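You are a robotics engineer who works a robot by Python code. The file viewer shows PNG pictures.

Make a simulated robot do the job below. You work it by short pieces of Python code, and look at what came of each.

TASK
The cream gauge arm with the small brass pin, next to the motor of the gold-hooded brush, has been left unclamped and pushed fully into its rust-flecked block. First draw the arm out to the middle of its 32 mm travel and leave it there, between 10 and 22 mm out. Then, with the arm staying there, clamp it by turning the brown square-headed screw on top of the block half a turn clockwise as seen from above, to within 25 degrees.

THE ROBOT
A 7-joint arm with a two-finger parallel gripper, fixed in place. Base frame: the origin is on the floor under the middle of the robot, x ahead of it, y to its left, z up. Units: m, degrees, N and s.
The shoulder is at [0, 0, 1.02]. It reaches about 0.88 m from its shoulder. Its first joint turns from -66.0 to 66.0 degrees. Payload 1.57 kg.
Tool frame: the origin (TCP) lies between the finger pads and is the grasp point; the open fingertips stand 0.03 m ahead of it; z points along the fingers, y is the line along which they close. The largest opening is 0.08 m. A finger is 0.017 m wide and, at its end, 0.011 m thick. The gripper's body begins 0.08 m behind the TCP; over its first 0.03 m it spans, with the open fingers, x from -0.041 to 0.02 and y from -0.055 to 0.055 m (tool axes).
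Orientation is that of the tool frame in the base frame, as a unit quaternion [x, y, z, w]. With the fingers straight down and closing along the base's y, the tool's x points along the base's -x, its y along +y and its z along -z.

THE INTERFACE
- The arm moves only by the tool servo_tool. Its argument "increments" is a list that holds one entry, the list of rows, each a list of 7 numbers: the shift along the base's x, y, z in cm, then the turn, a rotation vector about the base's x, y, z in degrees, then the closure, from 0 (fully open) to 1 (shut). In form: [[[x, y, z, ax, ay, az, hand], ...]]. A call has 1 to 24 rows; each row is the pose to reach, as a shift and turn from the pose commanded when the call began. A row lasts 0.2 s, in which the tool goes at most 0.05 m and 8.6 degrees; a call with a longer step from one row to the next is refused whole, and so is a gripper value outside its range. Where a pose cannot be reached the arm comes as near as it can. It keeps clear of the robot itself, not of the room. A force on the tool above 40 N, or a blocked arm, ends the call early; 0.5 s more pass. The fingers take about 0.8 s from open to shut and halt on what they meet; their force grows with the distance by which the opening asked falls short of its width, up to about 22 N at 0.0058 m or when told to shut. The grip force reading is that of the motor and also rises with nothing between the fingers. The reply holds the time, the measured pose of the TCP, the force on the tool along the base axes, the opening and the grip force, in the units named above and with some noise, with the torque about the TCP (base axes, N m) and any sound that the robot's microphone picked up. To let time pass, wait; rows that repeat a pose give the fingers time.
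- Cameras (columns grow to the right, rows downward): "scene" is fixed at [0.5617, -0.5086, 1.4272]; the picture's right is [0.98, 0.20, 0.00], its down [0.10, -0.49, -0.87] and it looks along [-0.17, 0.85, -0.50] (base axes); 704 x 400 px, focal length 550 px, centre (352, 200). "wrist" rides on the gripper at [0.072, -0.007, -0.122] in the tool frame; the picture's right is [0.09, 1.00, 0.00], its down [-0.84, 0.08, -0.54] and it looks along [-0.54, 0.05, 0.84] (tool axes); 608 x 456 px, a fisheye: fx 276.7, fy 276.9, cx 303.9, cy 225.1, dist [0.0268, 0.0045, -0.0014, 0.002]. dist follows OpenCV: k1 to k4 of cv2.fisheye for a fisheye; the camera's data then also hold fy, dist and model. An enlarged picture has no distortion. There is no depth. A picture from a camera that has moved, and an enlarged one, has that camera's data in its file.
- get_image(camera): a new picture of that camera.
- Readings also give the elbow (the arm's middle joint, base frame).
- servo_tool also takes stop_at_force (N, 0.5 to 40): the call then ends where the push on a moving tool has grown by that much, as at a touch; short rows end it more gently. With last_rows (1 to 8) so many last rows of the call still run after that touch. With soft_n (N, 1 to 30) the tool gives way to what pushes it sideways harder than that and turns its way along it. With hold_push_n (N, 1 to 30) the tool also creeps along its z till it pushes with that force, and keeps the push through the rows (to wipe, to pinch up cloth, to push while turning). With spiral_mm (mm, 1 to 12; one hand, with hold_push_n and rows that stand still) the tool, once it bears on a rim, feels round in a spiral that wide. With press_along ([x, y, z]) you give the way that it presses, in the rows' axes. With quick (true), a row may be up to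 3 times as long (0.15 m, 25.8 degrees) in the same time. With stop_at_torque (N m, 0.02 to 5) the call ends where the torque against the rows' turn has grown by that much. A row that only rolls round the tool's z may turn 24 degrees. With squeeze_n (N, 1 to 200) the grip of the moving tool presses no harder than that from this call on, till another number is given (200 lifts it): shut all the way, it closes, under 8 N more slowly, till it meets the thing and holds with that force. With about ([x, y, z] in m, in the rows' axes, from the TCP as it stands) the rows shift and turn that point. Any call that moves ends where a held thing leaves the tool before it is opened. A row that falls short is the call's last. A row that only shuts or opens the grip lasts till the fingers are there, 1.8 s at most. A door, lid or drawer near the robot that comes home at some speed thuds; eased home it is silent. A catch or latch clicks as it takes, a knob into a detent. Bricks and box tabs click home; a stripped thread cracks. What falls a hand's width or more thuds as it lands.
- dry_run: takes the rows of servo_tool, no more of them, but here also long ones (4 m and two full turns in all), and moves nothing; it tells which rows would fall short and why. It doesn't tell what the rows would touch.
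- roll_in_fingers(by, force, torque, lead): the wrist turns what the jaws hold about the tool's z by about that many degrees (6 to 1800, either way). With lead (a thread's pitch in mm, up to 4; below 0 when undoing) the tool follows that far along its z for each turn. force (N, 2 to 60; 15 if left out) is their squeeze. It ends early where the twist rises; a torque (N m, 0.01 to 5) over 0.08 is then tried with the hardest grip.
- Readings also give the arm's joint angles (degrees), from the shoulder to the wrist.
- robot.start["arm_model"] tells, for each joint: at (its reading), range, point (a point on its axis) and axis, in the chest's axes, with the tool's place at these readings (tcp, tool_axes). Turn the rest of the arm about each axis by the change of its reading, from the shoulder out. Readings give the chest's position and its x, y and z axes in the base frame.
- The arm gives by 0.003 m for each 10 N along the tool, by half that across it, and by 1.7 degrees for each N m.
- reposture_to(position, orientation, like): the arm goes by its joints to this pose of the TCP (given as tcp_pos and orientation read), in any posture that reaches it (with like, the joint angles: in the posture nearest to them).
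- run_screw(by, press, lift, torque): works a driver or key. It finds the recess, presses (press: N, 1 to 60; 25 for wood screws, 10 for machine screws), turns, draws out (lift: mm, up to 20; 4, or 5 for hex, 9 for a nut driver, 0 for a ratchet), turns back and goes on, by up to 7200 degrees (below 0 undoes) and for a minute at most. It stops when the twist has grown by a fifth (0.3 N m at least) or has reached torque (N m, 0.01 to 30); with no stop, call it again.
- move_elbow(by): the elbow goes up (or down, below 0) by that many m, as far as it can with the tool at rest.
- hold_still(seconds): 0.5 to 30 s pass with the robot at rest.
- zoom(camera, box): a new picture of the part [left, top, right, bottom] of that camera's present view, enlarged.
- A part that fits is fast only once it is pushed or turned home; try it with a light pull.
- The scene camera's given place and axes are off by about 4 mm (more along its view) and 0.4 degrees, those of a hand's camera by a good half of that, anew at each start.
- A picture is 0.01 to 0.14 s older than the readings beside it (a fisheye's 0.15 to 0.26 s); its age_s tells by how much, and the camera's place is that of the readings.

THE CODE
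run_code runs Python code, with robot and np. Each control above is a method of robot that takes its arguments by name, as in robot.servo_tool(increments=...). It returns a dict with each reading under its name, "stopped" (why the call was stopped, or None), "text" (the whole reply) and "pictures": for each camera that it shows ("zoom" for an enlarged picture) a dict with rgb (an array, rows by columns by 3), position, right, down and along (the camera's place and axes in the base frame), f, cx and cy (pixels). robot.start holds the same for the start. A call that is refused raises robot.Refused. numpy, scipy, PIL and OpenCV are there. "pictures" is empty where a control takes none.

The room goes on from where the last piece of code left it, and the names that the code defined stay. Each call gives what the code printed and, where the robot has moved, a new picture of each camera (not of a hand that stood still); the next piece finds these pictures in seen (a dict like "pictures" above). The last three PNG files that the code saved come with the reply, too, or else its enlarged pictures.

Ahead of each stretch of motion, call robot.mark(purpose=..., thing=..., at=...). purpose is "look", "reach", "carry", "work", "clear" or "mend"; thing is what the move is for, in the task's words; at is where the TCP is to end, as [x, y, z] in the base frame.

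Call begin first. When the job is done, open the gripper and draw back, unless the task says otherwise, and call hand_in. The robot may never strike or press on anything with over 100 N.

Request:
begin()

```text
The code runs in /workdir/runs/start0.
t: 0.0
tcp_pos: [0.3288, 0.1567, 1.1418]
orientation: [0.0, 1.0, 0.0, 0.0]
contact_force: [0.4, 0.0, 0.1]
wrist_torque: [-0.02, -0.05, 0.03]
grip_width: 0.0799
grip_force: 0.1
joint angles: [-25.5, 2.8, 8.3, 88.1, 0.0, 80.7, 25.5]
elbow: [0.0678, 0.0318, 1.3833]
chest position: [-0.0007, 0.0007, 1.0204]
chest axes: [[1.0, -0.0002, 0.0], [0.0002, 1.0, 0.0], [0.0, 0.0, 1.0]]
at 0 s; pictures: scene, wrist
```

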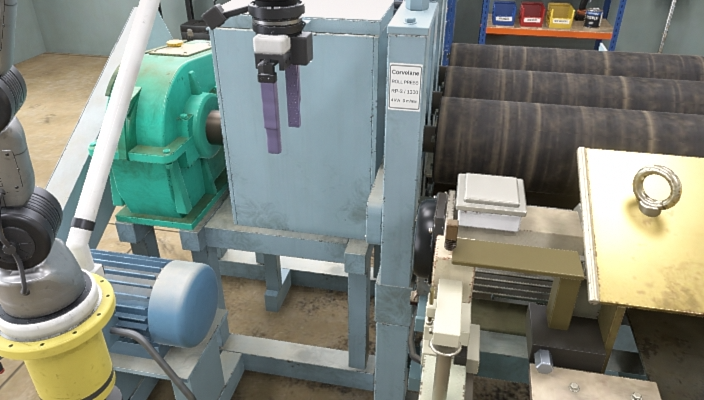

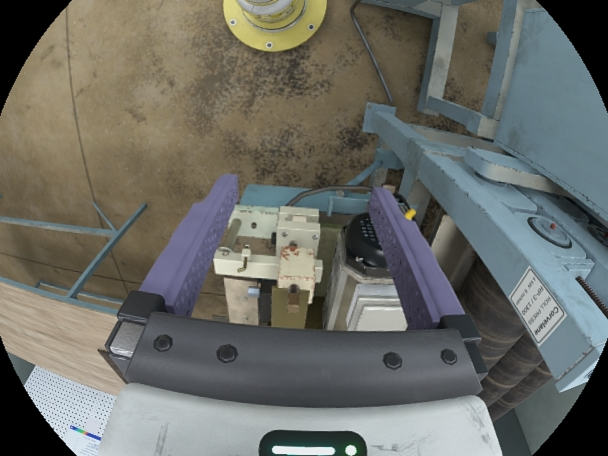

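```python
print(robot.start.keys())
for k,v in robot.start['pictures'].items():
    print(k,{a:b for a,b in v.items() if a!='rgb'})
print(robot.start['arm_model'])
from PIL import Image
z1=robot.zoom(camera='wrist',box=[200,190,350,340])
z2=robot.zoom(camera='scene',box=[390,200,570,400])
for i,z in enumerate((z1,z2)):
    print(z['text'])
    p=z['pictures']['zoom']; print({a:b for a,b in p.items() if a!='rgb'},p['rgb'].shape)
```

```text
dict_keys(['stopped', 'text', 't', 'tcp_pos', 'orientation', 'contact_force', 'wrist_torque', 'grip_width', 'grip_force', 'joint angles', 'elbow', 'chest position', 'chest axes', 'pictures', 'arm_model'])
scene {'position': array([ 0.5617, -0.5086,  1.4272]), 'right': array([0.9805, 0.1965, 0.    ]), 'down': array([ 0.0984, -0.4912, -0.8655]), 'along': array([-0.17  ,  0.8486, -0.5009]), 'f': 549.5, 'cx': 352.0, 'cy': 200.0, 'age_s': 0.045}
wrist {'position': array([0.2565, 0.1492, 1.2618]), 'right': array([-9.190e-02,  9.958e-01,  3.000e-04]), 'down': array([0.8373, 0.0771, 0.5413]), 'along': array([ 0.539 ,  0.0498, -0.8408]), 'f': 276.7, 'cx': 303.9, 'cy': 225.1, 'fy': 276.9, 'dist': array([ 0.0268,  0.0045, -0.0014,  0.002 ]), 'model': 'fisheye', 'age_s': 0.165}
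{'at': [-25.48, 2.81, 8.32, 88.12, -0.01, 80.74, 25.49], 'range': [[-64.0, 64.0], [-84.0, 118.0], [-26.0, 95.0], [2.0, 147.0], [-164.0, 164.0], [-115.0, 115.0], [-172.0, 172.0]], 'point': [[0.0, 0.0, -0.118], [0.0, 0.0, 0.0], [0.0082, 0.0039, 0.1846], [0.0658, 0.0313, 0.3604], [0.1527, 0.0728, 0.3737], [0.3287, 0.1566, 0.342], [0.3287, 0.1566, 0.276]], 'axis': [[0.0, 0.0, -1.0], [-0.4302, 0.9027, 0.0], [-0.4302, 0.9027, 0.0], [-0.4302, 0.9027, 0.0], [0.891, 0.4246, -0.1607], [-0.4302, 0.9027, -0.0001], [0.0001, 0.0, -1.0]], 'slides': [False, False, False, False, False, False, False], 'tcp': [0.3287, 0.1566, 0.121], 'tool_axes': [[-1.0, 0.0002, -0.0001], [0.0002, 1.0, 0.0], [0.0001, 0.0, -1.0]]}
3.70 times; it has an f, cx and cy of its own
{'position': array([0.2565, 0.1492, 1.2618]), 'right': array([-9.190e-02,  9.958e-01,  3.000e-04]), 'down': array([0.8373, 0.0771, 0.5413]), 'along': array([ 0.539 ,  0.0498, -0.8408]), 'f': 1024.6, 'cx': 425.8, 'cy': 136.7, 'age_s': 0.165} (608, 608, 3)
2.00 times; it has an f, cx and cy of its own
{'position': array([ 0.5617, -0.5086,  1.4272]), 'right': array([0.9805, 0.1965, 0.    ]), 'down': array([ 0.0984, -0.4912, -0.8655]), 'along': array([-0.17  ,  0.8486, -0.5009]), 'f': 1099.0, 'cx': 96.0, 'cy': 0.0, 'age_s': 0.045} (400, 704, 3)
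at 0 s; pictures: 002_zoom.png, 003_zoom.png
```

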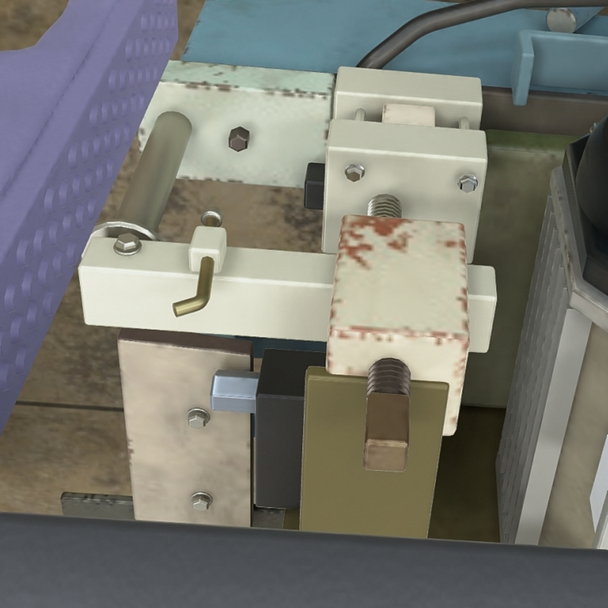

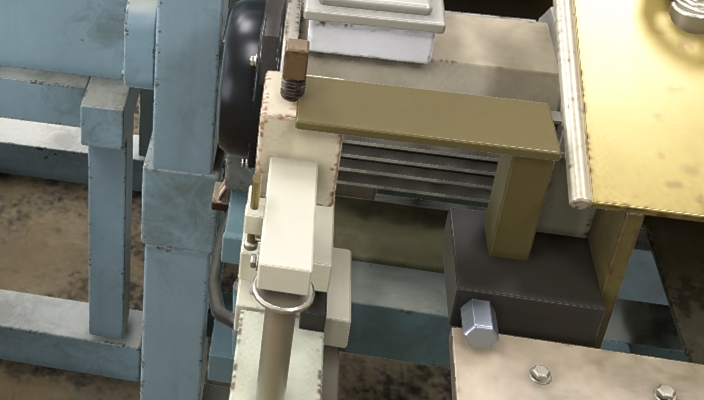

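```python
import cv2
def Z(cam,box,name=None,scale=1):
    z=robot.zoom(camera=cam,box=box)
    p=z['pictures']['zoom']
    print(name,{a:b for a,b in p.items() if a in('f','cx','cy')},p['rgb'].shape)
    if name:
        im=Image.fromarray(p['rgb'])
        if scale!=1: im=im.resize((int(im.width*scale),int(im.height*scale)),Image.LANCZOS)
        im.save(name+'.png')
    return p
s1=Z('scene',[400,210,517,277],'s1',1.5)
s2=Z('scene',[390,265,507,332],'s2',1.5)
s3=Z('scene',[390,315,507,382],'s3',1.5)
```

```text
s1 {'f': 3280.6, 'cx': -283.8, 'cy': -59.7} (400, 704, 3)
s2 {'f': 3280.6, 'cx': -224.1, 'cy': -388.1} (400, 704, 3)
s3 {'f': 3280.6, 'cx': -224.1, 'cy': -686.6} (400, 704, 3)
at 0 s; pictures: s1.png, s2.png, s3.png
```

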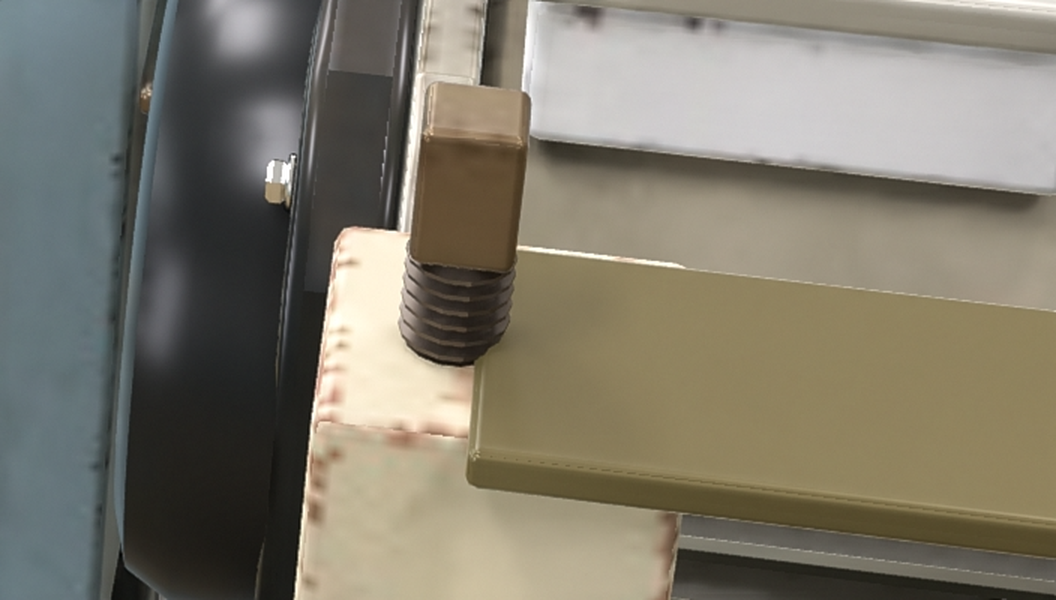

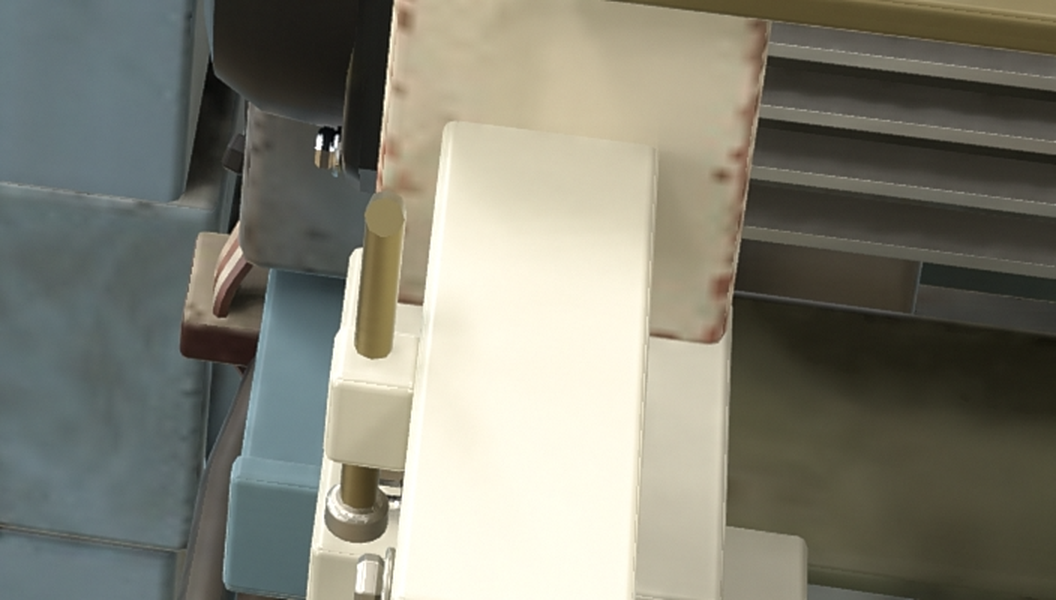

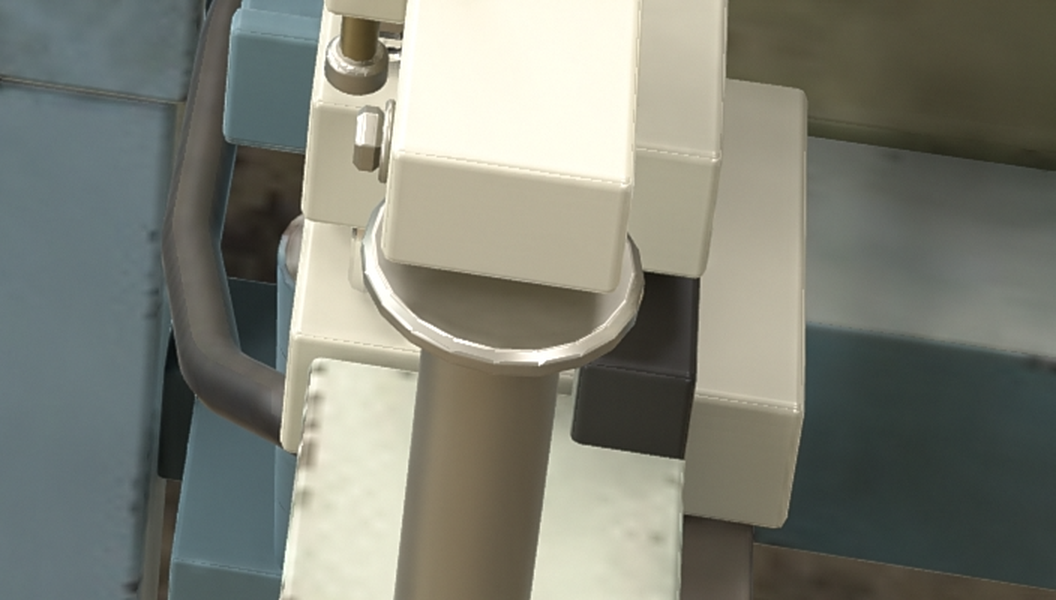

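```python
w1=Z('wrist',[205,215,285,295],'w1',1.5)
w2=Z('wrist',[255,240,335,320],'w2',1.5)
```

```text
w1 {'f': 1953.6, 'cx': 741.9, 'cy': 78.8} (608, 608, 3)
w2 {'f': 1991.3, 'cx': 371.7, 'cy': -107.9} (608, 608, 3)
at 0 s; pictures: w1.png, w2.png
```

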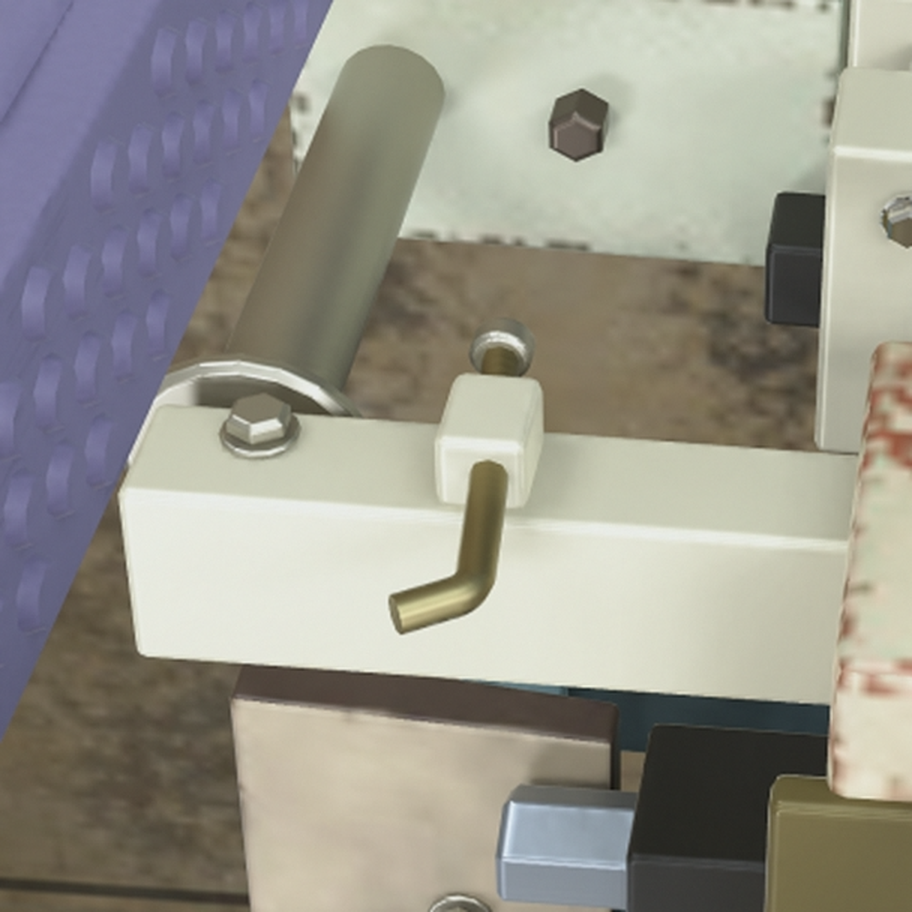

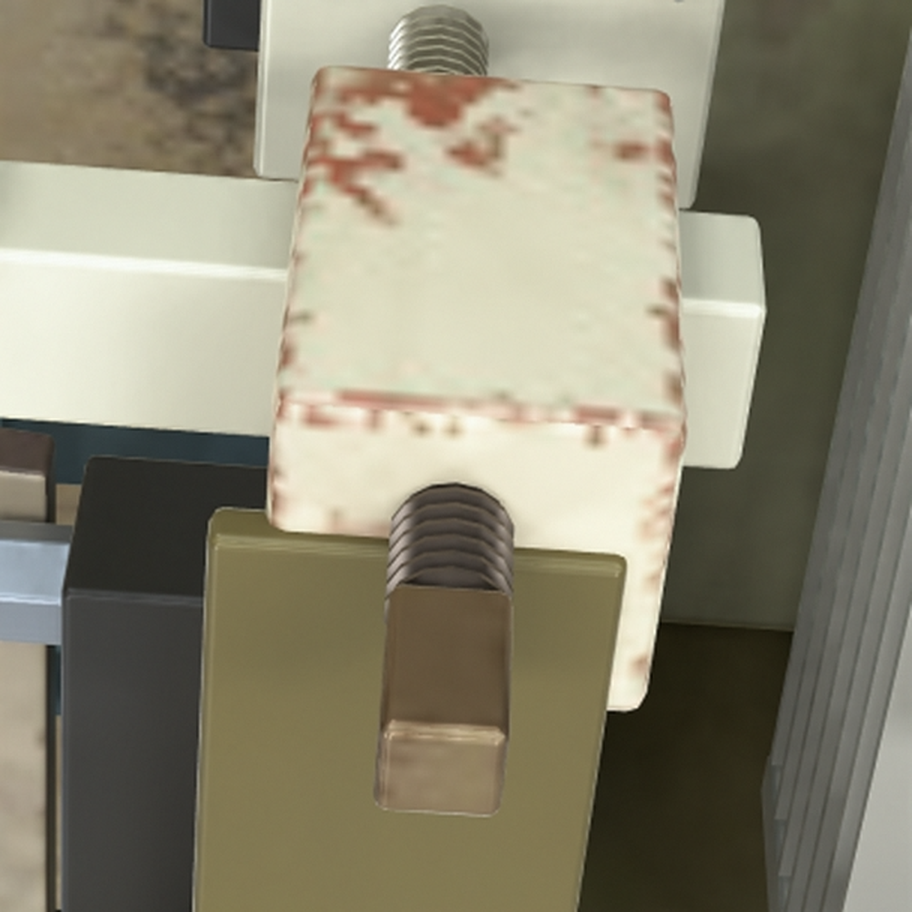

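```python
def ray(p,uv,s=1.5):
    u=(uv[0]+0.5)/s-0.5; v=(uv[1]+0.5)/s-0.5
    d=p['along']+p['right']*(u-p['cx'])/p['f']+p['down']*(v-p['cy'])/p['f']
    return np.array(p['position']),d/np.linalg.norm(d)
def tri(*rs):
    A=np.zeros((3,3));b=np.zeros(3)
    for o,d in rs:
        M=np.eye(3)-np.outer(d,d);A+=M;b+=M@o
    X=np.linalg.solve(A,b)
    e=[np.linalg.norm(np.cross(X-o,d)) for o,d in rs]
    return X,e
np.set_printoptions(precision=4,suppress=True)
F={
'screw c':((s1,(477,112)),(w2,(441,771))),
'screw --':((s1,(423,133)),(w2,(383,728))),
'screw -+':((s1,(430,82)),(w2,(507,733))),
'screw ++':((s1,(530,91)),(w2,(500,815))),
'screw +-':((s1,(527,141)),(w2,(376,808))),
'head bot --':((s1,(411,260)),(w2,(390,588))),
'arm end top --':((s3,(397,150)),(w1,(120,490))),
'arm end top +-':((s3,(632,182)),(w1,(137,656))),
'arm end bot --':((s3,(383,260)),(w1,(160,407))),
'arm blk top -':((s2,(445,121)),(w1,(848,545))),
'blk top --':((s1,(316,424)),(w2,(279,400))),
'blk top -+':((s1,(340,228)),(w2,(685,420))),
'pin tip':((s2,(384,213)),(w1,(396,613))),
'pin base':((s2,(373,348)),(w1,(488,470))),
'pinblk top --':((s2,(332,380)),(w1,(437,438))),
'bolt':((s3,(360,138)),(w1,(259,413))),
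'plate top --':((s1,(472,452)),(w2,(208,540))),
}
P={}
for k,v in F.items():
    X,e=tri(*[ray(p,uv) for p,uv in v]);P[k]=X
    print(k,X,np.round(e,4))
```

```text
screw c [0.5699 0.1646 1.0052] [0.0045 0.0045]
screw -- [0.5619 0.1566 1.0055] [0.0043 0.0043]
screw -+ [0.5622 0.1726 1.005 ] [0.0045 0.0045]
screw ++ [0.5781 0.1729 1.005 ] [0.0045 0.0045]
screw +- [0.5779 0.1568 1.0055] [0.0047 0.0047]
head bot -- [0.5619 0.1564 0.9817] [0.0043 0.0043]
arm end top -- [0.5583 0.0284 0.9229] [0.0042 0.0042]
arm end top +- [0.5918 0.028  0.9232] [0.0042 0.0042]
arm end bot -- [0.5583 0.0285 0.9018] [0.0036 0.0036]
arm blk top - [0.5584 0.1382 0.9241] [0.0045 0.0045]
blk top -- [0.5495 0.1393 0.9601] [0.0042 0.0042]
blk top -+ [0.5493 0.1959 0.9598] [0.005 0.005]
pin tip [0.5508 0.0762 0.9536] [0.0044 0.0044]
pin base [0.5508 0.0835 0.9214] [0.0044 0.0044]
pinblk top -- [0.5454 0.0758 0.9209] [0.0042 0.0042]
bolt [0.553  0.0458 0.9084] [0.0038 0.0038]
plate top -- [0.574  0.1307 0.9639] [0.0046 0.0046]
at 0 s; pictures: none, as the robot has not moved
```

```python
g1=Z('scene',[190,0,370,170],'g1',1.5)
g2=Z('scene',[380,130,704,400],'g2',1.5)
from scipy.spatial.transform import Rotation as R
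rows=[[24.6,-4.6,-9,0,0,90,0.3],[24.6,-4.6,-21.5,0,0,90,0.3],[24.6,-6.2,-21.5,0,0,90,0.3],[24.6,-6.2,-8,0,0,90,0.3],[24.1,0.8,-8,0,0,90,0.3],[24.1,0.8,-13,0,0,90,0.3],[24.1,0.8,-13,0,0,0,0.3],[24.1,0.8,-13,0,0,-90,0.3]]
print(robot.dry_run(increments=[rows])['text'])
g3=Z('wrist',[280,100,580,400],'g3',1.5)
```

```text
g1 {'f': 1292.9, 'cx': 521.4, 'cy': 470.6} (400, 704, 3)
g2 {'f': 814.1, 'cx': 182.5, 'cy': 103.7} (400, 704, 3)
every row is in reach
g3 {'f': 211.5, 'cx': 154.3, 'cy': 154.3} (608, 608, 3)
at 0 s; pictures: scene, wrist, g1.png, g2.png, g3.png
```

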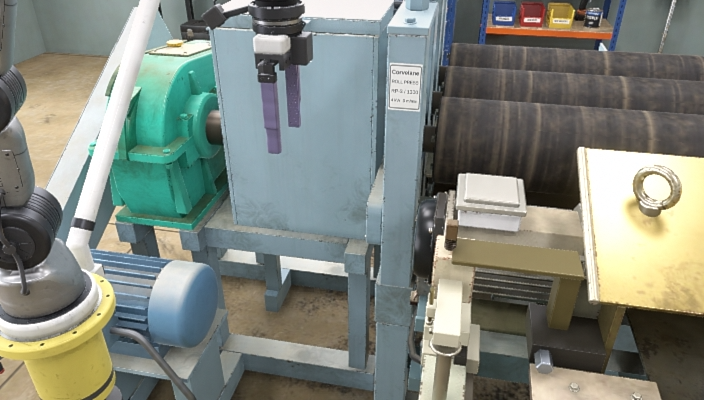

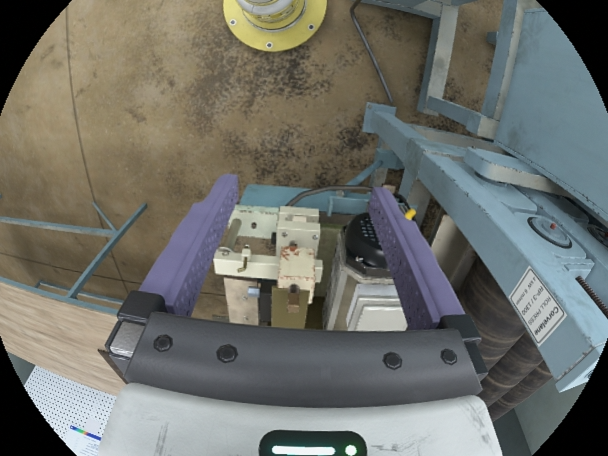

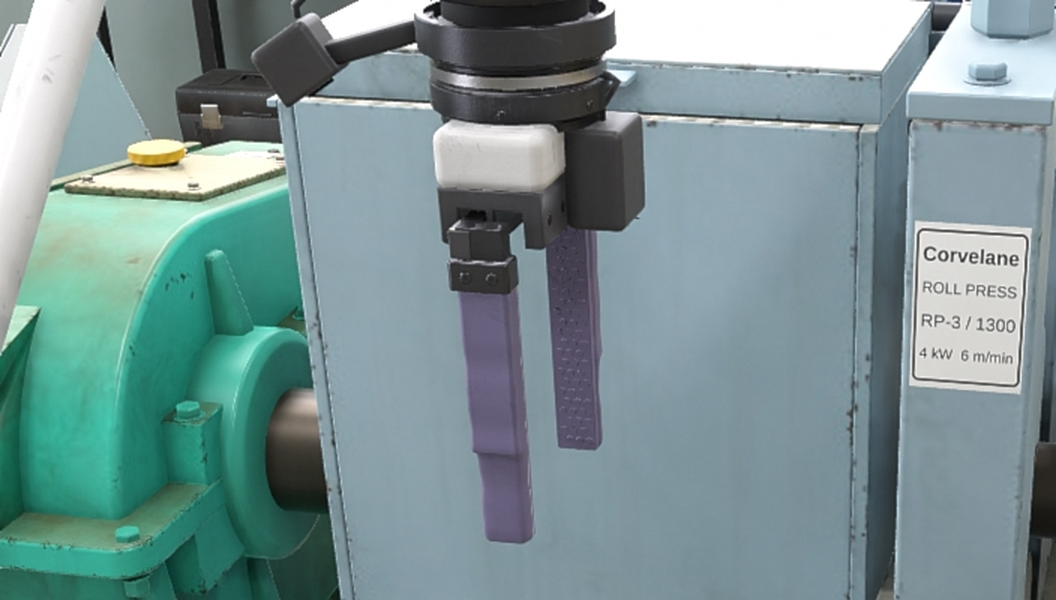

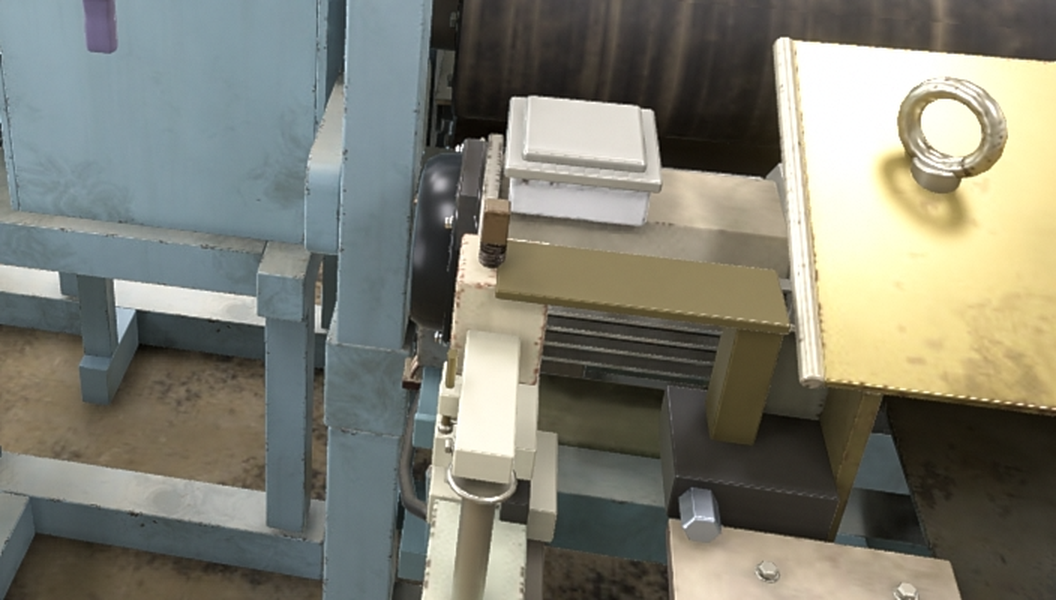

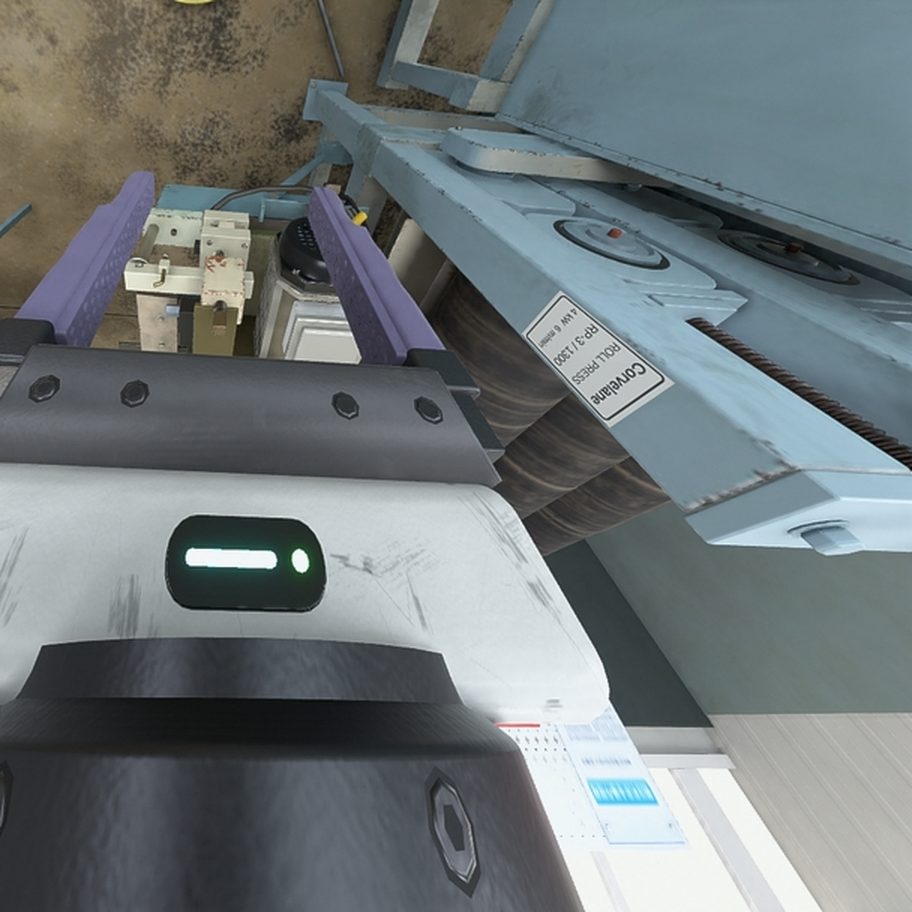

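```python
sc=robot.start['pictures']['scene']
print('label TL',tri(ray(sc,(389,64),1),ray(g3,(675,380))))
print('label BR',tri(ray(sc,(419,112),1),ray(g3,(522,333))))
print('box',tri(ray(g2,(523,152)),ray(g3,(303,322))))
def proj(p,X,s=1.5):
    d=np.array(X)-p['position']
    z=d@p['along']
    return np.array([(p['cx']+p['f']*(d@p['right'])/z+0.5)*s-0.5,(p['cy']+p['f']*(d@p['down'])/z+0.5)*s-0.5])
t=np.array(robot.start['tcp_pos'])
for dy in(-0.051,0.04):
    for dx in(-0.0085,0.0085):
        print(dy,dx,proj(g1,t+[dx,dy,-0.03]))
```

```text
label TL (array([0.4328, 0.474 , 1.1368]), [np.float64(0.0038608992769424834), np.float64(0.003860899276942305)])
label BR (array([0.4919, 0.4701, 1.0497]), [np.float64(0.004705177147385204), np.float64(0.004705177147385019)])
box (array([0.583 , 0.2786, 0.9773]), [np.float64(0.00958887632033314), np.float64(0.009588876320333013)])
-0.051 -0.0085 [470.083  564.7495]
-0.051 0.0085 [513.8835 568.7018]
0.04 -0.0085 [543.8005 469.7472]
0.04 0.0085 [583.6125 472.9699]
at 0 s; pictures: none, as the robot has not moved
```

```python
off=-0.0057*sc['right']+0.0087*sc['down']
def rayc(p,uv,s=1.5):
    o,d=ray(p,uv,s)
    if np.allclose(o,sc['position']): o=o+off
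    return o,d
for k,v in F.items():
    X,e=tri(*[rayc(p,uv) for p,uv in v]);P[k]=X
    print(k,X,np.round(e,4))
```

```text
screw c [0.5682 0.1625 1.0006] [0.0006 0.0006]
screw -- [0.5601 0.1544 1.0009] [0.0008 0.0008]
screw -+ [0.5604 0.1704 1.0004] [0.0006 0.0006]
screw ++ [0.5762 0.1708 1.0005] [0.0007 0.0007]
screw +- [0.5761 0.1546 1.001 ] [0.0004 0.0004]
head bot -- [0.5603 0.1542 0.9769] [0.0008 0.0008]
arm end top -- [0.5571 0.0252 0.9177] [0.0006 0.0006]
arm end top +- [0.5906 0.025  0.9182] [0.0008 0.0008]
arm end bot -- [0.5572 0.0253 0.8965] [0.0012 0.0012]
arm blk top - [0.557  0.1359 0.9188] [0.0005 0.0005]
blk top -- [0.5481 0.137  0.9551] [0.0008 0.0008]
blk top -+ [0.5478 0.1939 0.9548] [0.0001 0.0001]
pin tip [0.5495 0.0734 0.9486] [0.0006 0.0006]
pin base [0.5496 0.0807 0.9161] [0.0005 0.0005]
pinblk top -- [0.5442 0.073  0.9156] [0.0007 0.0007]
bolt [0.5518 0.0428 0.9031] [0.001 0.001]
plate top -- [0.5725 0.1283 0.9591] [0.0005 0.0005]
at 0 s; pictures: none, as the robot has not moved
```

```python
cmd=dict(p=np.array(robot.start['tcp_pos'],float),yaw=0.0,h=0.0)
def ease(n):
    t=np.arange(1,n+1)/n
    return t*t*(3-2*t)
def go(p=None,yaw=None,h=None,n=10,**kw):
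    p=cmd['p'] if p is None else np.array(p,float)
    yaw=cmd['yaw'] if yaw is None else yaw
    h=cmd['h'] if h is None else h
    rows=[[*((p-cmd['p'])*100*s),0,0,(yaw-cmd['yaw'])*s,cmd['h']+(h-cmd['h'])*s] for s in ease(n)]
    rows=[[float(a) for a in r] for r in rows]
    r=robot.servo_tool(increments=[rows],**kw)
    cmd.update(p=p,yaw=yaw,h=h)
    print(r['text'])
    return r
robot.mark(purpose='reach',thing='cream gauge arm',at=[0.574,0.108,0.922])
r=go([0.574,0.108,1.04],90,0.27,n=17)
```

```text
t: 3.8
tcp_pos: [0.5725, 0.1082, 1.0391]
orientation: [-0.706, 0.708, 0.001, 0.002]
contact_force: [-0.1, 0.0, 0.0]
wrist_torque: [-0.01, 0.0, 0.0]
grip_width: 0.0601
grip_force: 0.0
joint angles: [-10.6, 46.7, 1.7, 44.9, 0.2, 86.5, -79.3]
elbow: [0.2879, 0.0538, 1.2497]
joints allow a turn about the tool's z of: [250.0, -90.0]
chest position: [-0.0007, 0.0007, 1.0204]
chest axes: [[1.0, 0.0, 0.0], [0.0, 1.0, 0.0], [0.0, 0.0, 1.0]]
at 4 s; pictures: scene, wrist
```

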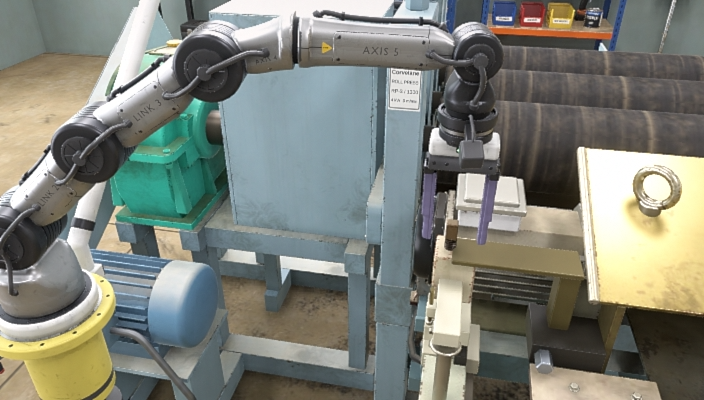

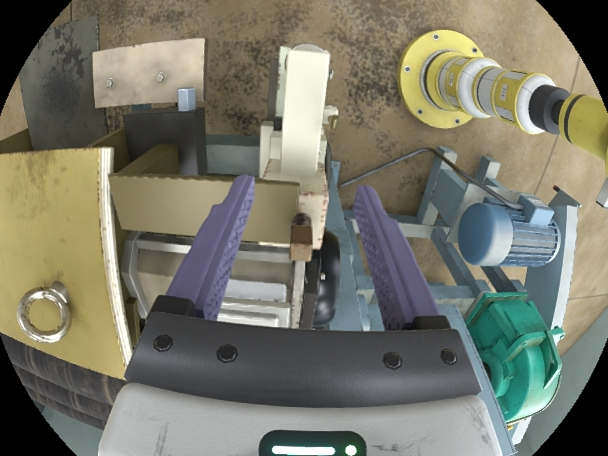

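```python
w3=Z('wrist',[235,35,385,185],'w3',1.5)
w4=Z('wrist',[250,160,360,270],'w4',1.5)
s4=Z('scene',[400,195,517,262],'s4',1.5)
print(w3['position'],w3['along'])
```

```text
w3 {'f': 886.8, 'cx': 279.0, 'cy': 737.2} (608, 608, 3)
w4 {'f': 1485.2, 'cx': 297.4, 'cy': 360.8} (608, 608, 3)
s4 {'f': 3280.6, 'cx': -283.8, 'cy': 29.9} (400, 704, 3)
[0.5805 0.0349 1.16  ] [-0.0471  0.5412 -0.8396]
at 4 s; pictures: w3.png, w4.png, s4.png
```

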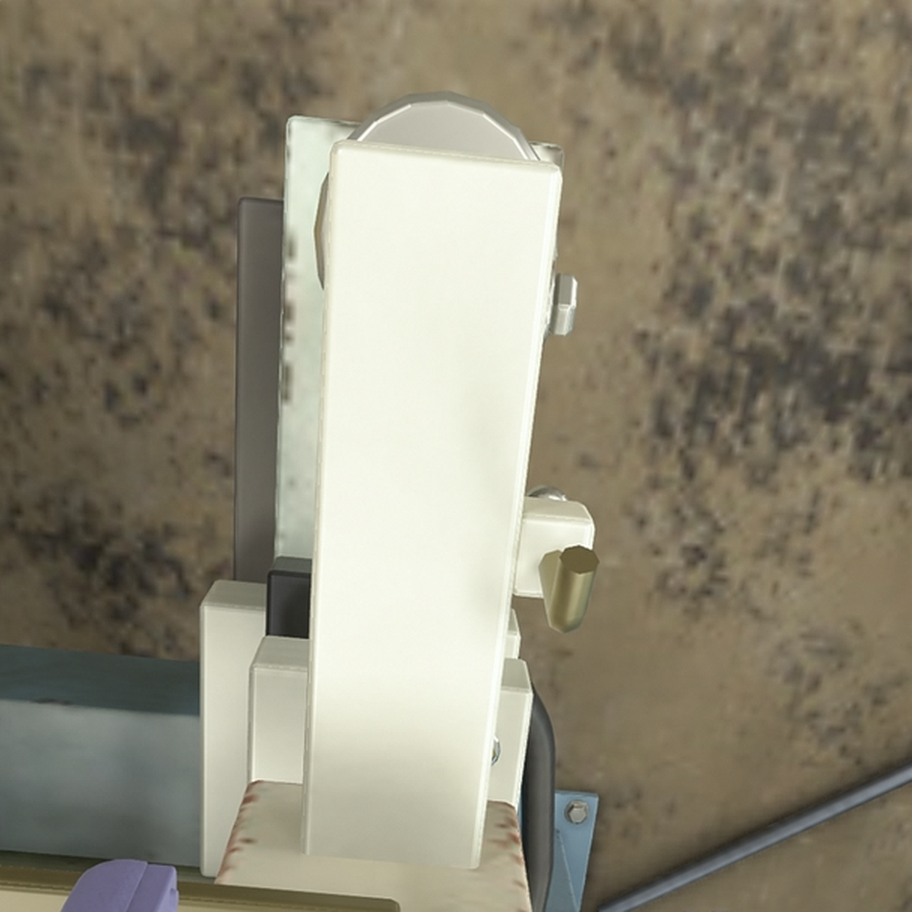

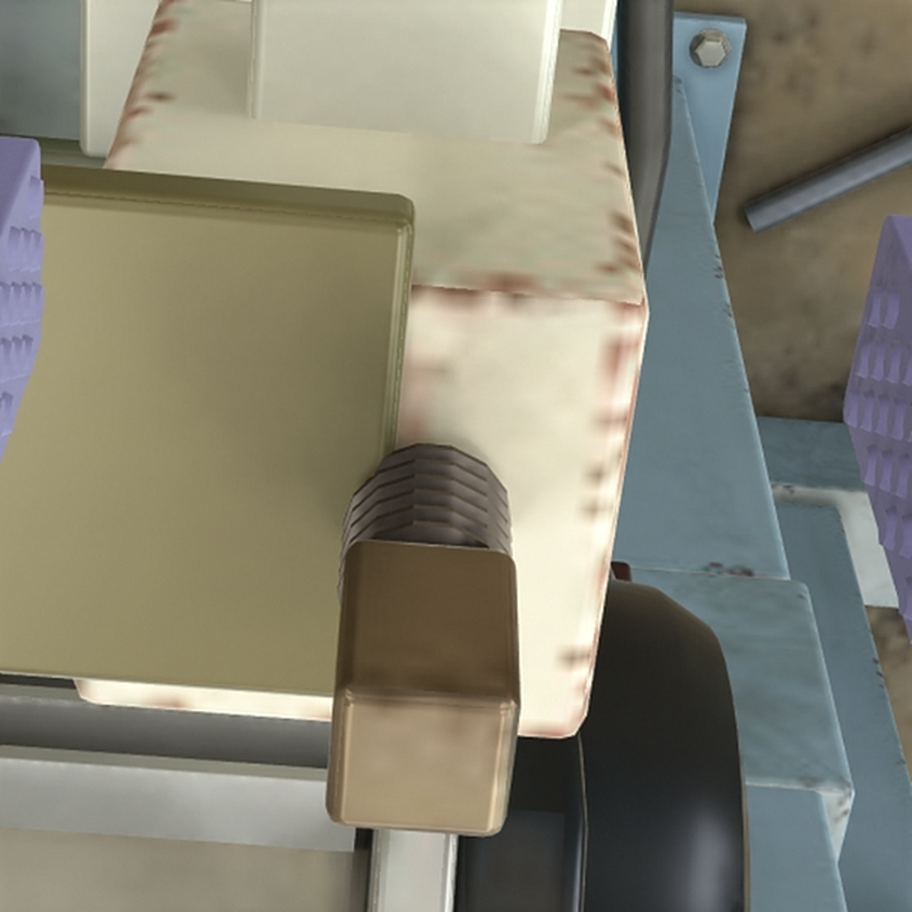

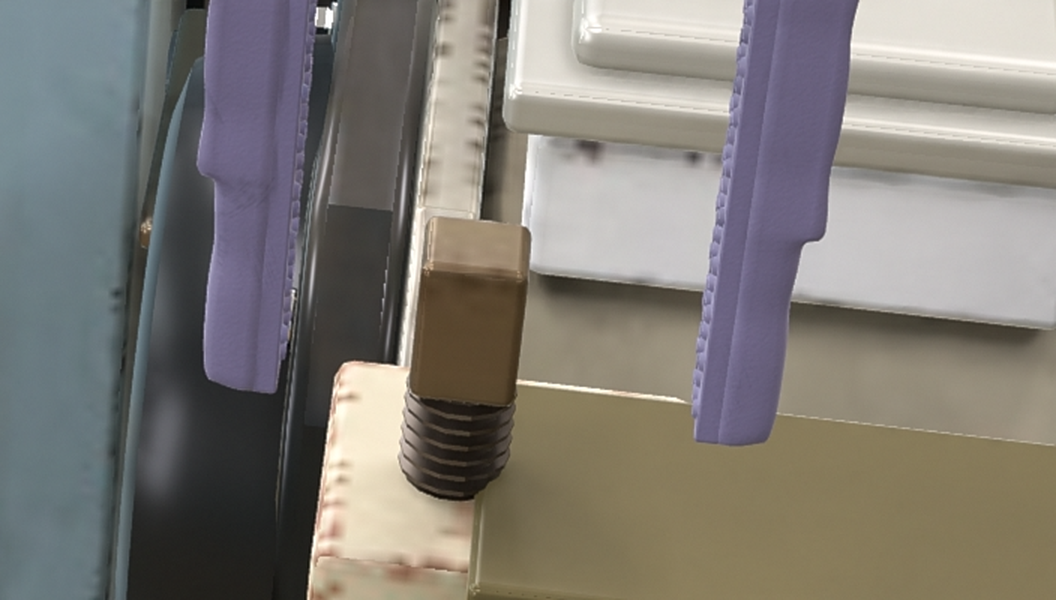

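```python
from scipy.optimize import least_squares
r0=robot.start; r1=r
def pose(r): return np.array(r['tcp_pos'],float),R.from_quat(r['orientation'])
for p in (w1,w2): p['pose']=pose(r0)
for p in (w3,w4): p['pose']=pose(r1)
O={k:list(v) for k,v in F.items()}
for k,p,uv in [('screw c',w4,(421,762)),('screw --',w4,(519,700)),('screw -+',w4,(501,837)),('screw ++',w4,(326,824)),('screw +-',w4,(338,688)),('head bot --',w4,(514,551)),('blk top --',w4,(646,303)),('blk top -+',w4,(581,738)),('plate top --',w4,(412,220)),('arm end top +-',w3,(332,141)),('arm end top --',w3,(562,165)),('arm blk top -',w3,(478,869)),('pin tip',w3,(578,559)),('pinblk top --',w3,(594,518))]:
    O[k].append((p,uv))
O['arm blk top -']=[o for o in O['arm blk top -'] if o[0] is not w1]
O['arm blk top +']=[(s2,(658,147)),(w3,(302,852))]
def tp(r,v): 
    p,Rr=pose(r); return p+Rr.apply(v)
K=[(tp(r1,[0.0075,0.030,0.03]),s4,(276,393)),(tp(r1,[0.0075,-0.030,0.03]),s4,(695,441)),
   (tp(r1,[0.0075,0.030,0.03]),w4,(886,215)),(tp(r1,[0.0075,-0.030,0.03]),w4,(39,141)),
   (tp(r0,[0,0.04,0.03]),g1,(579,449)),(tp(r0,[0,-0.051,0.03]),g1,(507,542))]
def rayx(p,uv,x):
    o,d=ray(p,uv)
    if 'pose' in p:
        Rr=p['pose'][1]
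        return o+Rr.apply(x[0:3]),R.from_rotvec(Rr.apply(x[3:6])).apply(d)
    return o+x[6:9],R.from_rotvec(x[9:12]).apply(d)
def BA():
    keys=list(O)
    def res(x):
        out=[x[0:3]/0.0025,x[3:6]/np.radians(0.25),x[6:9]/0.005,x[9:12]/np.radians(0.4)]
        for i,k in enumerate(keys):
            X=x[12+3*i:15+3*i]
            for p,uv in O[k]:
                o,d=rayx(p,uv,x); out.append(np.cross(X-o,d)/0.0006)
        for X,p,uv in K:
            o,d=rayx(p,uv,x); out.append(np.cross(X-o,d)/0.0008)
        return np.concatenate(out)
    x0=np.concatenate([np.zeros(12)]+[tri(*[ray(p,uv) for p,uv in O[k]])[0] for k in keys])
    s=least_squares(res,x0,x_scale=0.001)
    x=s.x
    print('cost',s.cost,x[:3],np.degrees(x[3:6]),x[6:9],np.degrees(x[9:12]))
    for i,k in enumerate(keys):
        P[k]=x[12+3*i:15+3*i]
        print(k,P[k],np.round(tri(*[rayx(p,uv,x) for p,uv in O[k]])[1],4))
    for X,p,uv in K:
        o,d=rayx(p,uv,x); print('K',np.cross(X-o,d))
    return x[:12]
cal=BA()
```

```text
cost 9.964032298536901 [-0.001   0.0022  0.0015] [ 0.2066 -0.0651  0.2171] [-0.0014 -0.0076 -0.001 ] [-0.3333 -0.2544  0.248 ]
screw c [0.5704 0.1628 0.9995] [0.0002 0.     0.0002]
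screw -- [0.5623 0.1548 0.9997] [0.0003 0.0002 0.0002]
screw -+ [0.5624 0.1708 0.9994] [0.0001 0.     0.0001]
screw ++ [0.5785 0.1711 0.9993] [0.0003 0.     0.0003]
screw +- [0.5784 0.1549 0.9998] [0.0003 0.0003 0.0002]
head bot -- [0.5625 0.1545 0.9757] [0.0003 0.0002 0.0001]
arm end top -- [0.5597 0.0246 0.9161] [0.0003 0.0002 0.0004]
arm end top +- [0.5936 0.0245 0.9166] [0.0002 0.0002 0.0001]
arm end bot -- [0.56   0.0248 0.8946] [0.0005 0.0005]
arm blk top - [0.5595 0.1365 0.9167] [0. 0.]
blk top -- [0.5503 0.1372 0.9537] [0.0004 0.0003 0.0002]
blk top -+ [0.5499 0.1941 0.9534] [0.0002 0.0003 0.0002]
pin tip [0.5522 0.0734 0.9469] [0.0002 0.0002 0.0003]
pin base [0.5521 0.0806 0.9143] [0.0001 0.0001]
pinblk top -- [0.5467 0.0727 0.9138] [0.0001 0.0002 0.0002]
bolt [0.5546 0.0424 0.9012] [0.0003 0.0003]
plate top -- [0.5749 0.1285 0.9577] [0.0001 0.0002 0.    ]
arm blk top + [0.5938 0.1357 0.9176] [0.0002 0.0002]
K [-0.0001  0.0001  0.0001]
K [-0.     -0.0008 -0.0011]
K [0.0004 0.001  0.0004]
K [ 0.0003 -0.0003 -0.0001]
K [-0.0002 -0.0004 -0.0007]
K [-0.     -0.0001 -0.0002]
at 4 s; pictures: none, as the robot has not moved
```

```python
def goto(p,**kw):
    global r
    r=go(cmd['p']+np.array(p)-np.array(r['tcp_pos']),**kw); return r
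goto([0.5767,0.108,0.921],n=9)
if r['stopped'] is None and np.linalg.norm(r['contact_force'])<3:
    r=robot.servo_tool(increments=[[[0,0,0,0,0,0,1.0]]]); cmd['h']=1.0
    print(r['text'])
```

```text
t: 6.1
tcp_pos: [0.5787, 0.1085, 0.9209]
orientation: [-0.706, 0.709, 0.0, 0.002]
contact_force: [-0.5, 0.6, 0.1]
wrist_torque: [0.02, 0.0, 0.02]
grip_width: 0.0601
grip_force: 0.0
joint angles: [-10.5, 47.0, 10.5, 53.9, 0.2, 68.4, -79.4]
elbow: [0.3029, 0.055, 1.2183]
joints allow a turn about the tool's z of: [250.0, -90.0]
chest position: [-0.0007, 0.0007, 1.0204]
chest axes: [[1.0, 0.0, 0.0], [0.0, 1.0, 0.0], [0.0, 0.0, 1.0]]
t: 6.8
tcp_pos: [0.5779, 0.1073, 0.9236]
orientation: [-0.706, 0.709, 0.001, 0.002]
contact_force: [-1.9, -0.1, 0.3]
mean force: [-0.85, -0.02, 0.06]
wrist_torque: [-0.01, 0.04, 0.03]
grip_width: 0.0348
grip_force: 22.2
joint angles: [-10.5, 46.9, 10.4, 53.9, 0.2, 68.6, -79.4]
elbow: [0.3008, 0.0561, 1.2265]
joints allow a turn about the tool's z of: [250.0, -90.0]
chest position: [-0.0007, 0.0007, 1.0204]
chest axes: [[1.0, 0.0, 0.0], [0.0, 1.0, 0.0], [0.0, 0.0, 1.0]]
at 7 s; pictures: scene, wrist
```

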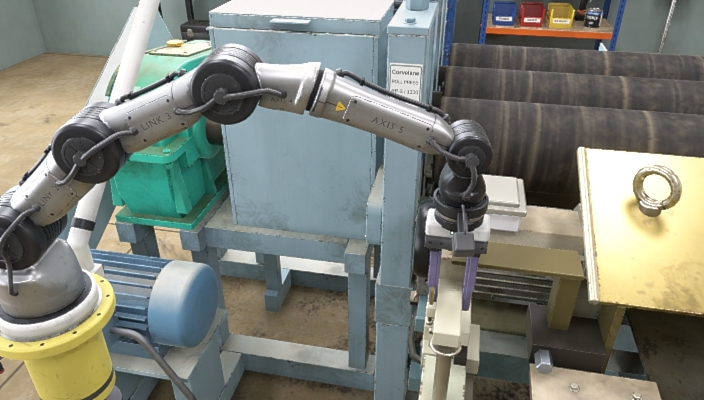

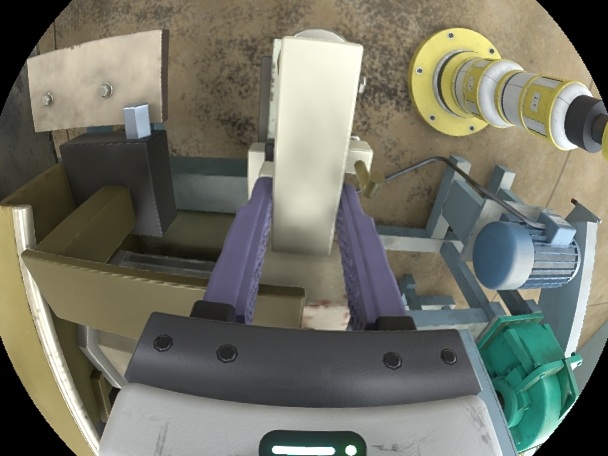

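```python
robot.mark(purpose='work',thing='cream gauge arm',at=[0.5775,0.0915,0.923])
r=go(cmd['p']+[0,-0.016,0],n=7,stop_at_force=25)
s5=Z('scene',[390,315,507,382],'s5',1.5)
```

```text
t: 8.6
tcp_pos: [0.5774, 0.0932, 0.9218]
orientation: [-0.707, 0.708, 0.0, 0.002]
contact_force: [-2.3, 3.1, 1.0]
wrist_torque: [-0.06, 0.02, 0.04]
grip_width: 0.0348
grip_force: 21.2
joint angles: [-9.1, 46.3, 10.8, 54.7, 0.2, 68.2, -80.9]
elbow: [0.2993, 0.0491, 1.2223]
joints allow a turn about the tool's z of: [250.0, -90.0]
chest position: [-0.0007, 0.0008, 1.0204]
chest axes: [[1.0, 0.0, 0.0], [0.0, 1.0, -0.0001], [0.0, 0.0001, 1.0]]
s5 {'f': 3280.6, 'cx': -224.1, 'cy': -686.6} (400, 704, 3)
at 9 s; pictures: scene, wrist, s5.png
```

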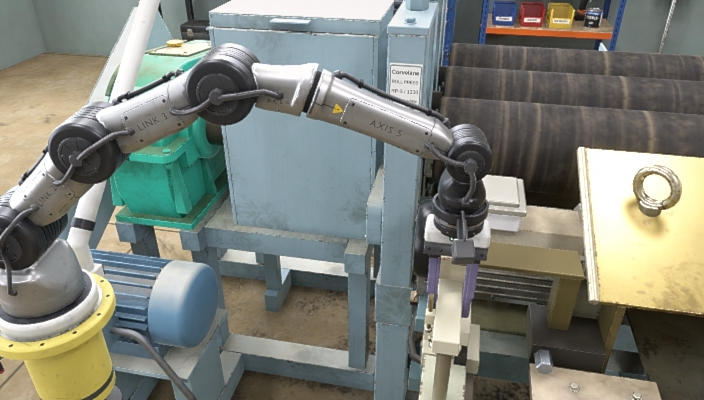

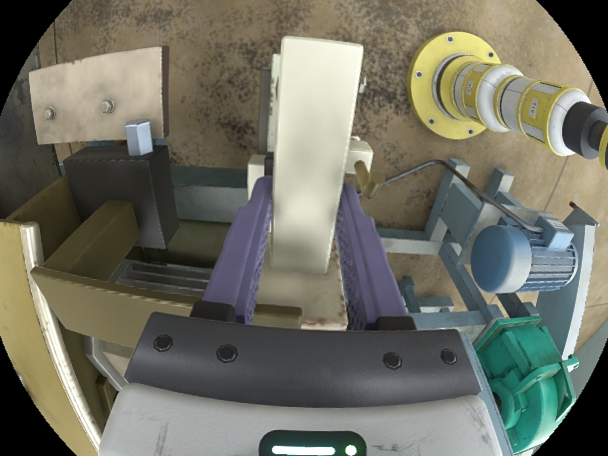

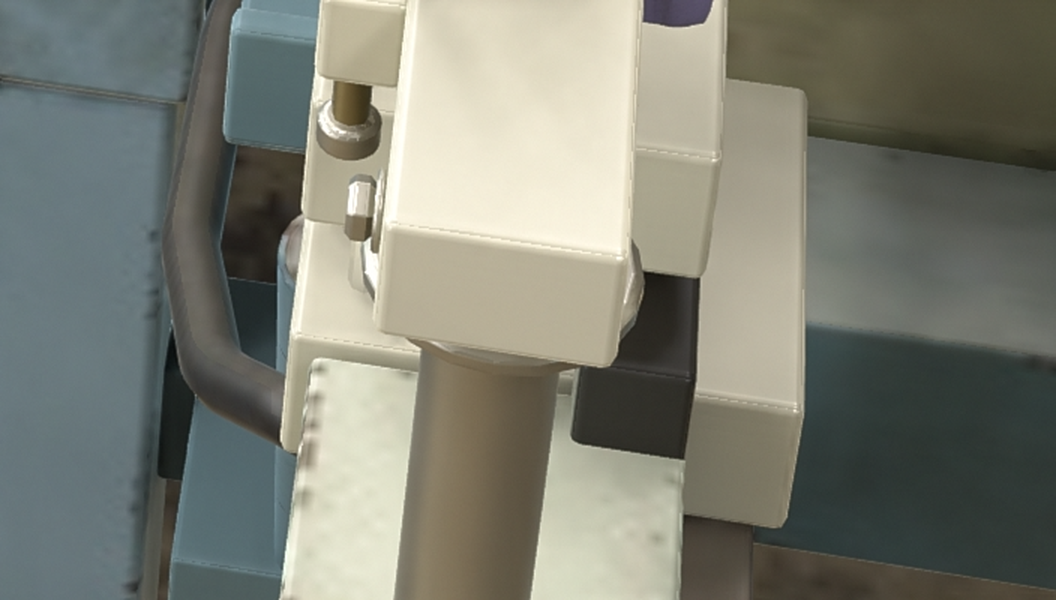

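```python
def onz(p,uv,z):
    o,d=rayx(p,uv,cal); return o+d*(z-o[2])/d[2]
for a,b,z in [((397,150),(386,223),0.9163),((632,182),(627,257),0.9163),((360,138),(352,208),0.9012)]:
    print(onz(s5,b,z)-onz(s3,a,z))
```

```text
[-0.0004 -0.015   0.    ]
[-0.0002 -0.0151  0.    ]
[ 0.     -0.0148  0.    ]
at 9 s; pictures: none, as the robot has not moved
```

```python
robot.mark(purpose='clear',thing='cream gauge arm',at=[float(a) for a in cmd['p']])
r=robot.servo_tool(increments=[[[0,0,0,0,0,0,0.36]]]); cmd['h']=0.36
print(r['text'])
tgt=np.array([0.5707,0.1629,1.0095])
robot.mark(purpose='reach',thing='brown square-headed screw',at=[float(a) for a in tgt])
n=14; d=tgt-cmd['p']; rows=[]
sm=lambda t:(lambda u:u*u*(3-2*u))(np.clip(t,0,1))
for i in range(1,n+1):
    t=i/n; sz=sm(t/0.58); sy=sm((t-0.36)/0.64)
    rows.append([float(d[0]*sy*100),float(d[1]*sy*100),float(d[2]*sz*100),0,0,0,0.36])
print(np.array(rows)[:,:3]/100+cmd['p'])
assert r['grip_width']>0.048
r=robot.servo_tool(increments=[rows]); cmd['p']=tgt
print(r['text'])
w5=Z('wrist',[220,140,390,310],'w5',1.5); w5['pose']=pose(r)
s6=Z('scene',[400,210,517,277],'s6',1.5)
s7=Z('scene',[390,315,507,382],'s7',1.5)
```

```text
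t: 9.2
tcp_pos: [0.5779, 0.092, 0.9212]
orientation: [-0.707, 0.708, -0.001, 0.002]
contact_force: [0.7, 0.7, 0.3]
mean force: [-0.78, 0.84, 0.28]
wrist_torque: [-0.04, 0.01, 0.01]
grip_width: 0.0508
grip_force: 0.0
joint angles: [-8.9, 46.4, 10.8, 54.6, 0.2, 68.1, -81.1]
elbow: [0.3003, 0.0488, 1.2222]
joints allow a turn about the tool's z of: [250.0, -90.0]
chest position: [-0.0007, 0.0007, 1.0204]
chest axes: [[1.0, 0.0, 0.0], [0.0, 1.0, 0.0], [0.0, 0.0, 1.0]]
[[0.5782 0.0918 0.9256]
 [0.5782 0.0918 0.9352]
 [0.5782 0.0918 0.9489]
 [0.5782 0.0918 0.9647]
 [0.5782 0.0918 0.9806]
 [0.578  0.0941 0.9947]
 [0.5773 0.1005 1.005 ]
 [0.5763 0.11   1.0094]
 [0.5751 0.1212 1.0095]
 [0.5738 0.133  1.0095]
 [0.5727 0.1443 1.0095]
 [0.5717 0.1539 1.0095]
 [0.571  0.1604 1.0095]
 [0.5707 0.1629 1.0095]]
t: 12.4
tcp_pos: [0.57, 0.1631, 1.0092]
orientation: [-0.707, 0.708, 0.0, 0.002]
contact_force: [0.2, 0.9, -0.6]
wrist_torque: [0.02, -0.02, 0.0]
grip_width: 0.0508
grip_force: 0.1
joint angles: [-15.9, 48.5, 3.4, 44.8, 0.2, 83.3, -74.0]
elbow: [0.2888, 0.0806, 1.2339]
joints allow a turn about the tool's z of: [240.0, -90.0]
chest position: [-0.0007, 0.0007, 1.0204]
chest axes: [[1.0, 0.0, 0.0], [0.0, 1.0, 0.0], [0.0, 0.0, 1.0]]
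w5 {'f': 931.9, 'cx': 299.6, 'cy': 304.3} (608, 608, 3)
s6 {'f': 3280.6, 'cx': -283.8, 'cy': -59.7} (400, 704, 3)
s7 {'f': 3280.6, 'cx': -224.1, 'cy': -686.6} (400, 704, 3)
at 12 s; pictures: scene, wrist, w5.png, s6.png, s7.png
```

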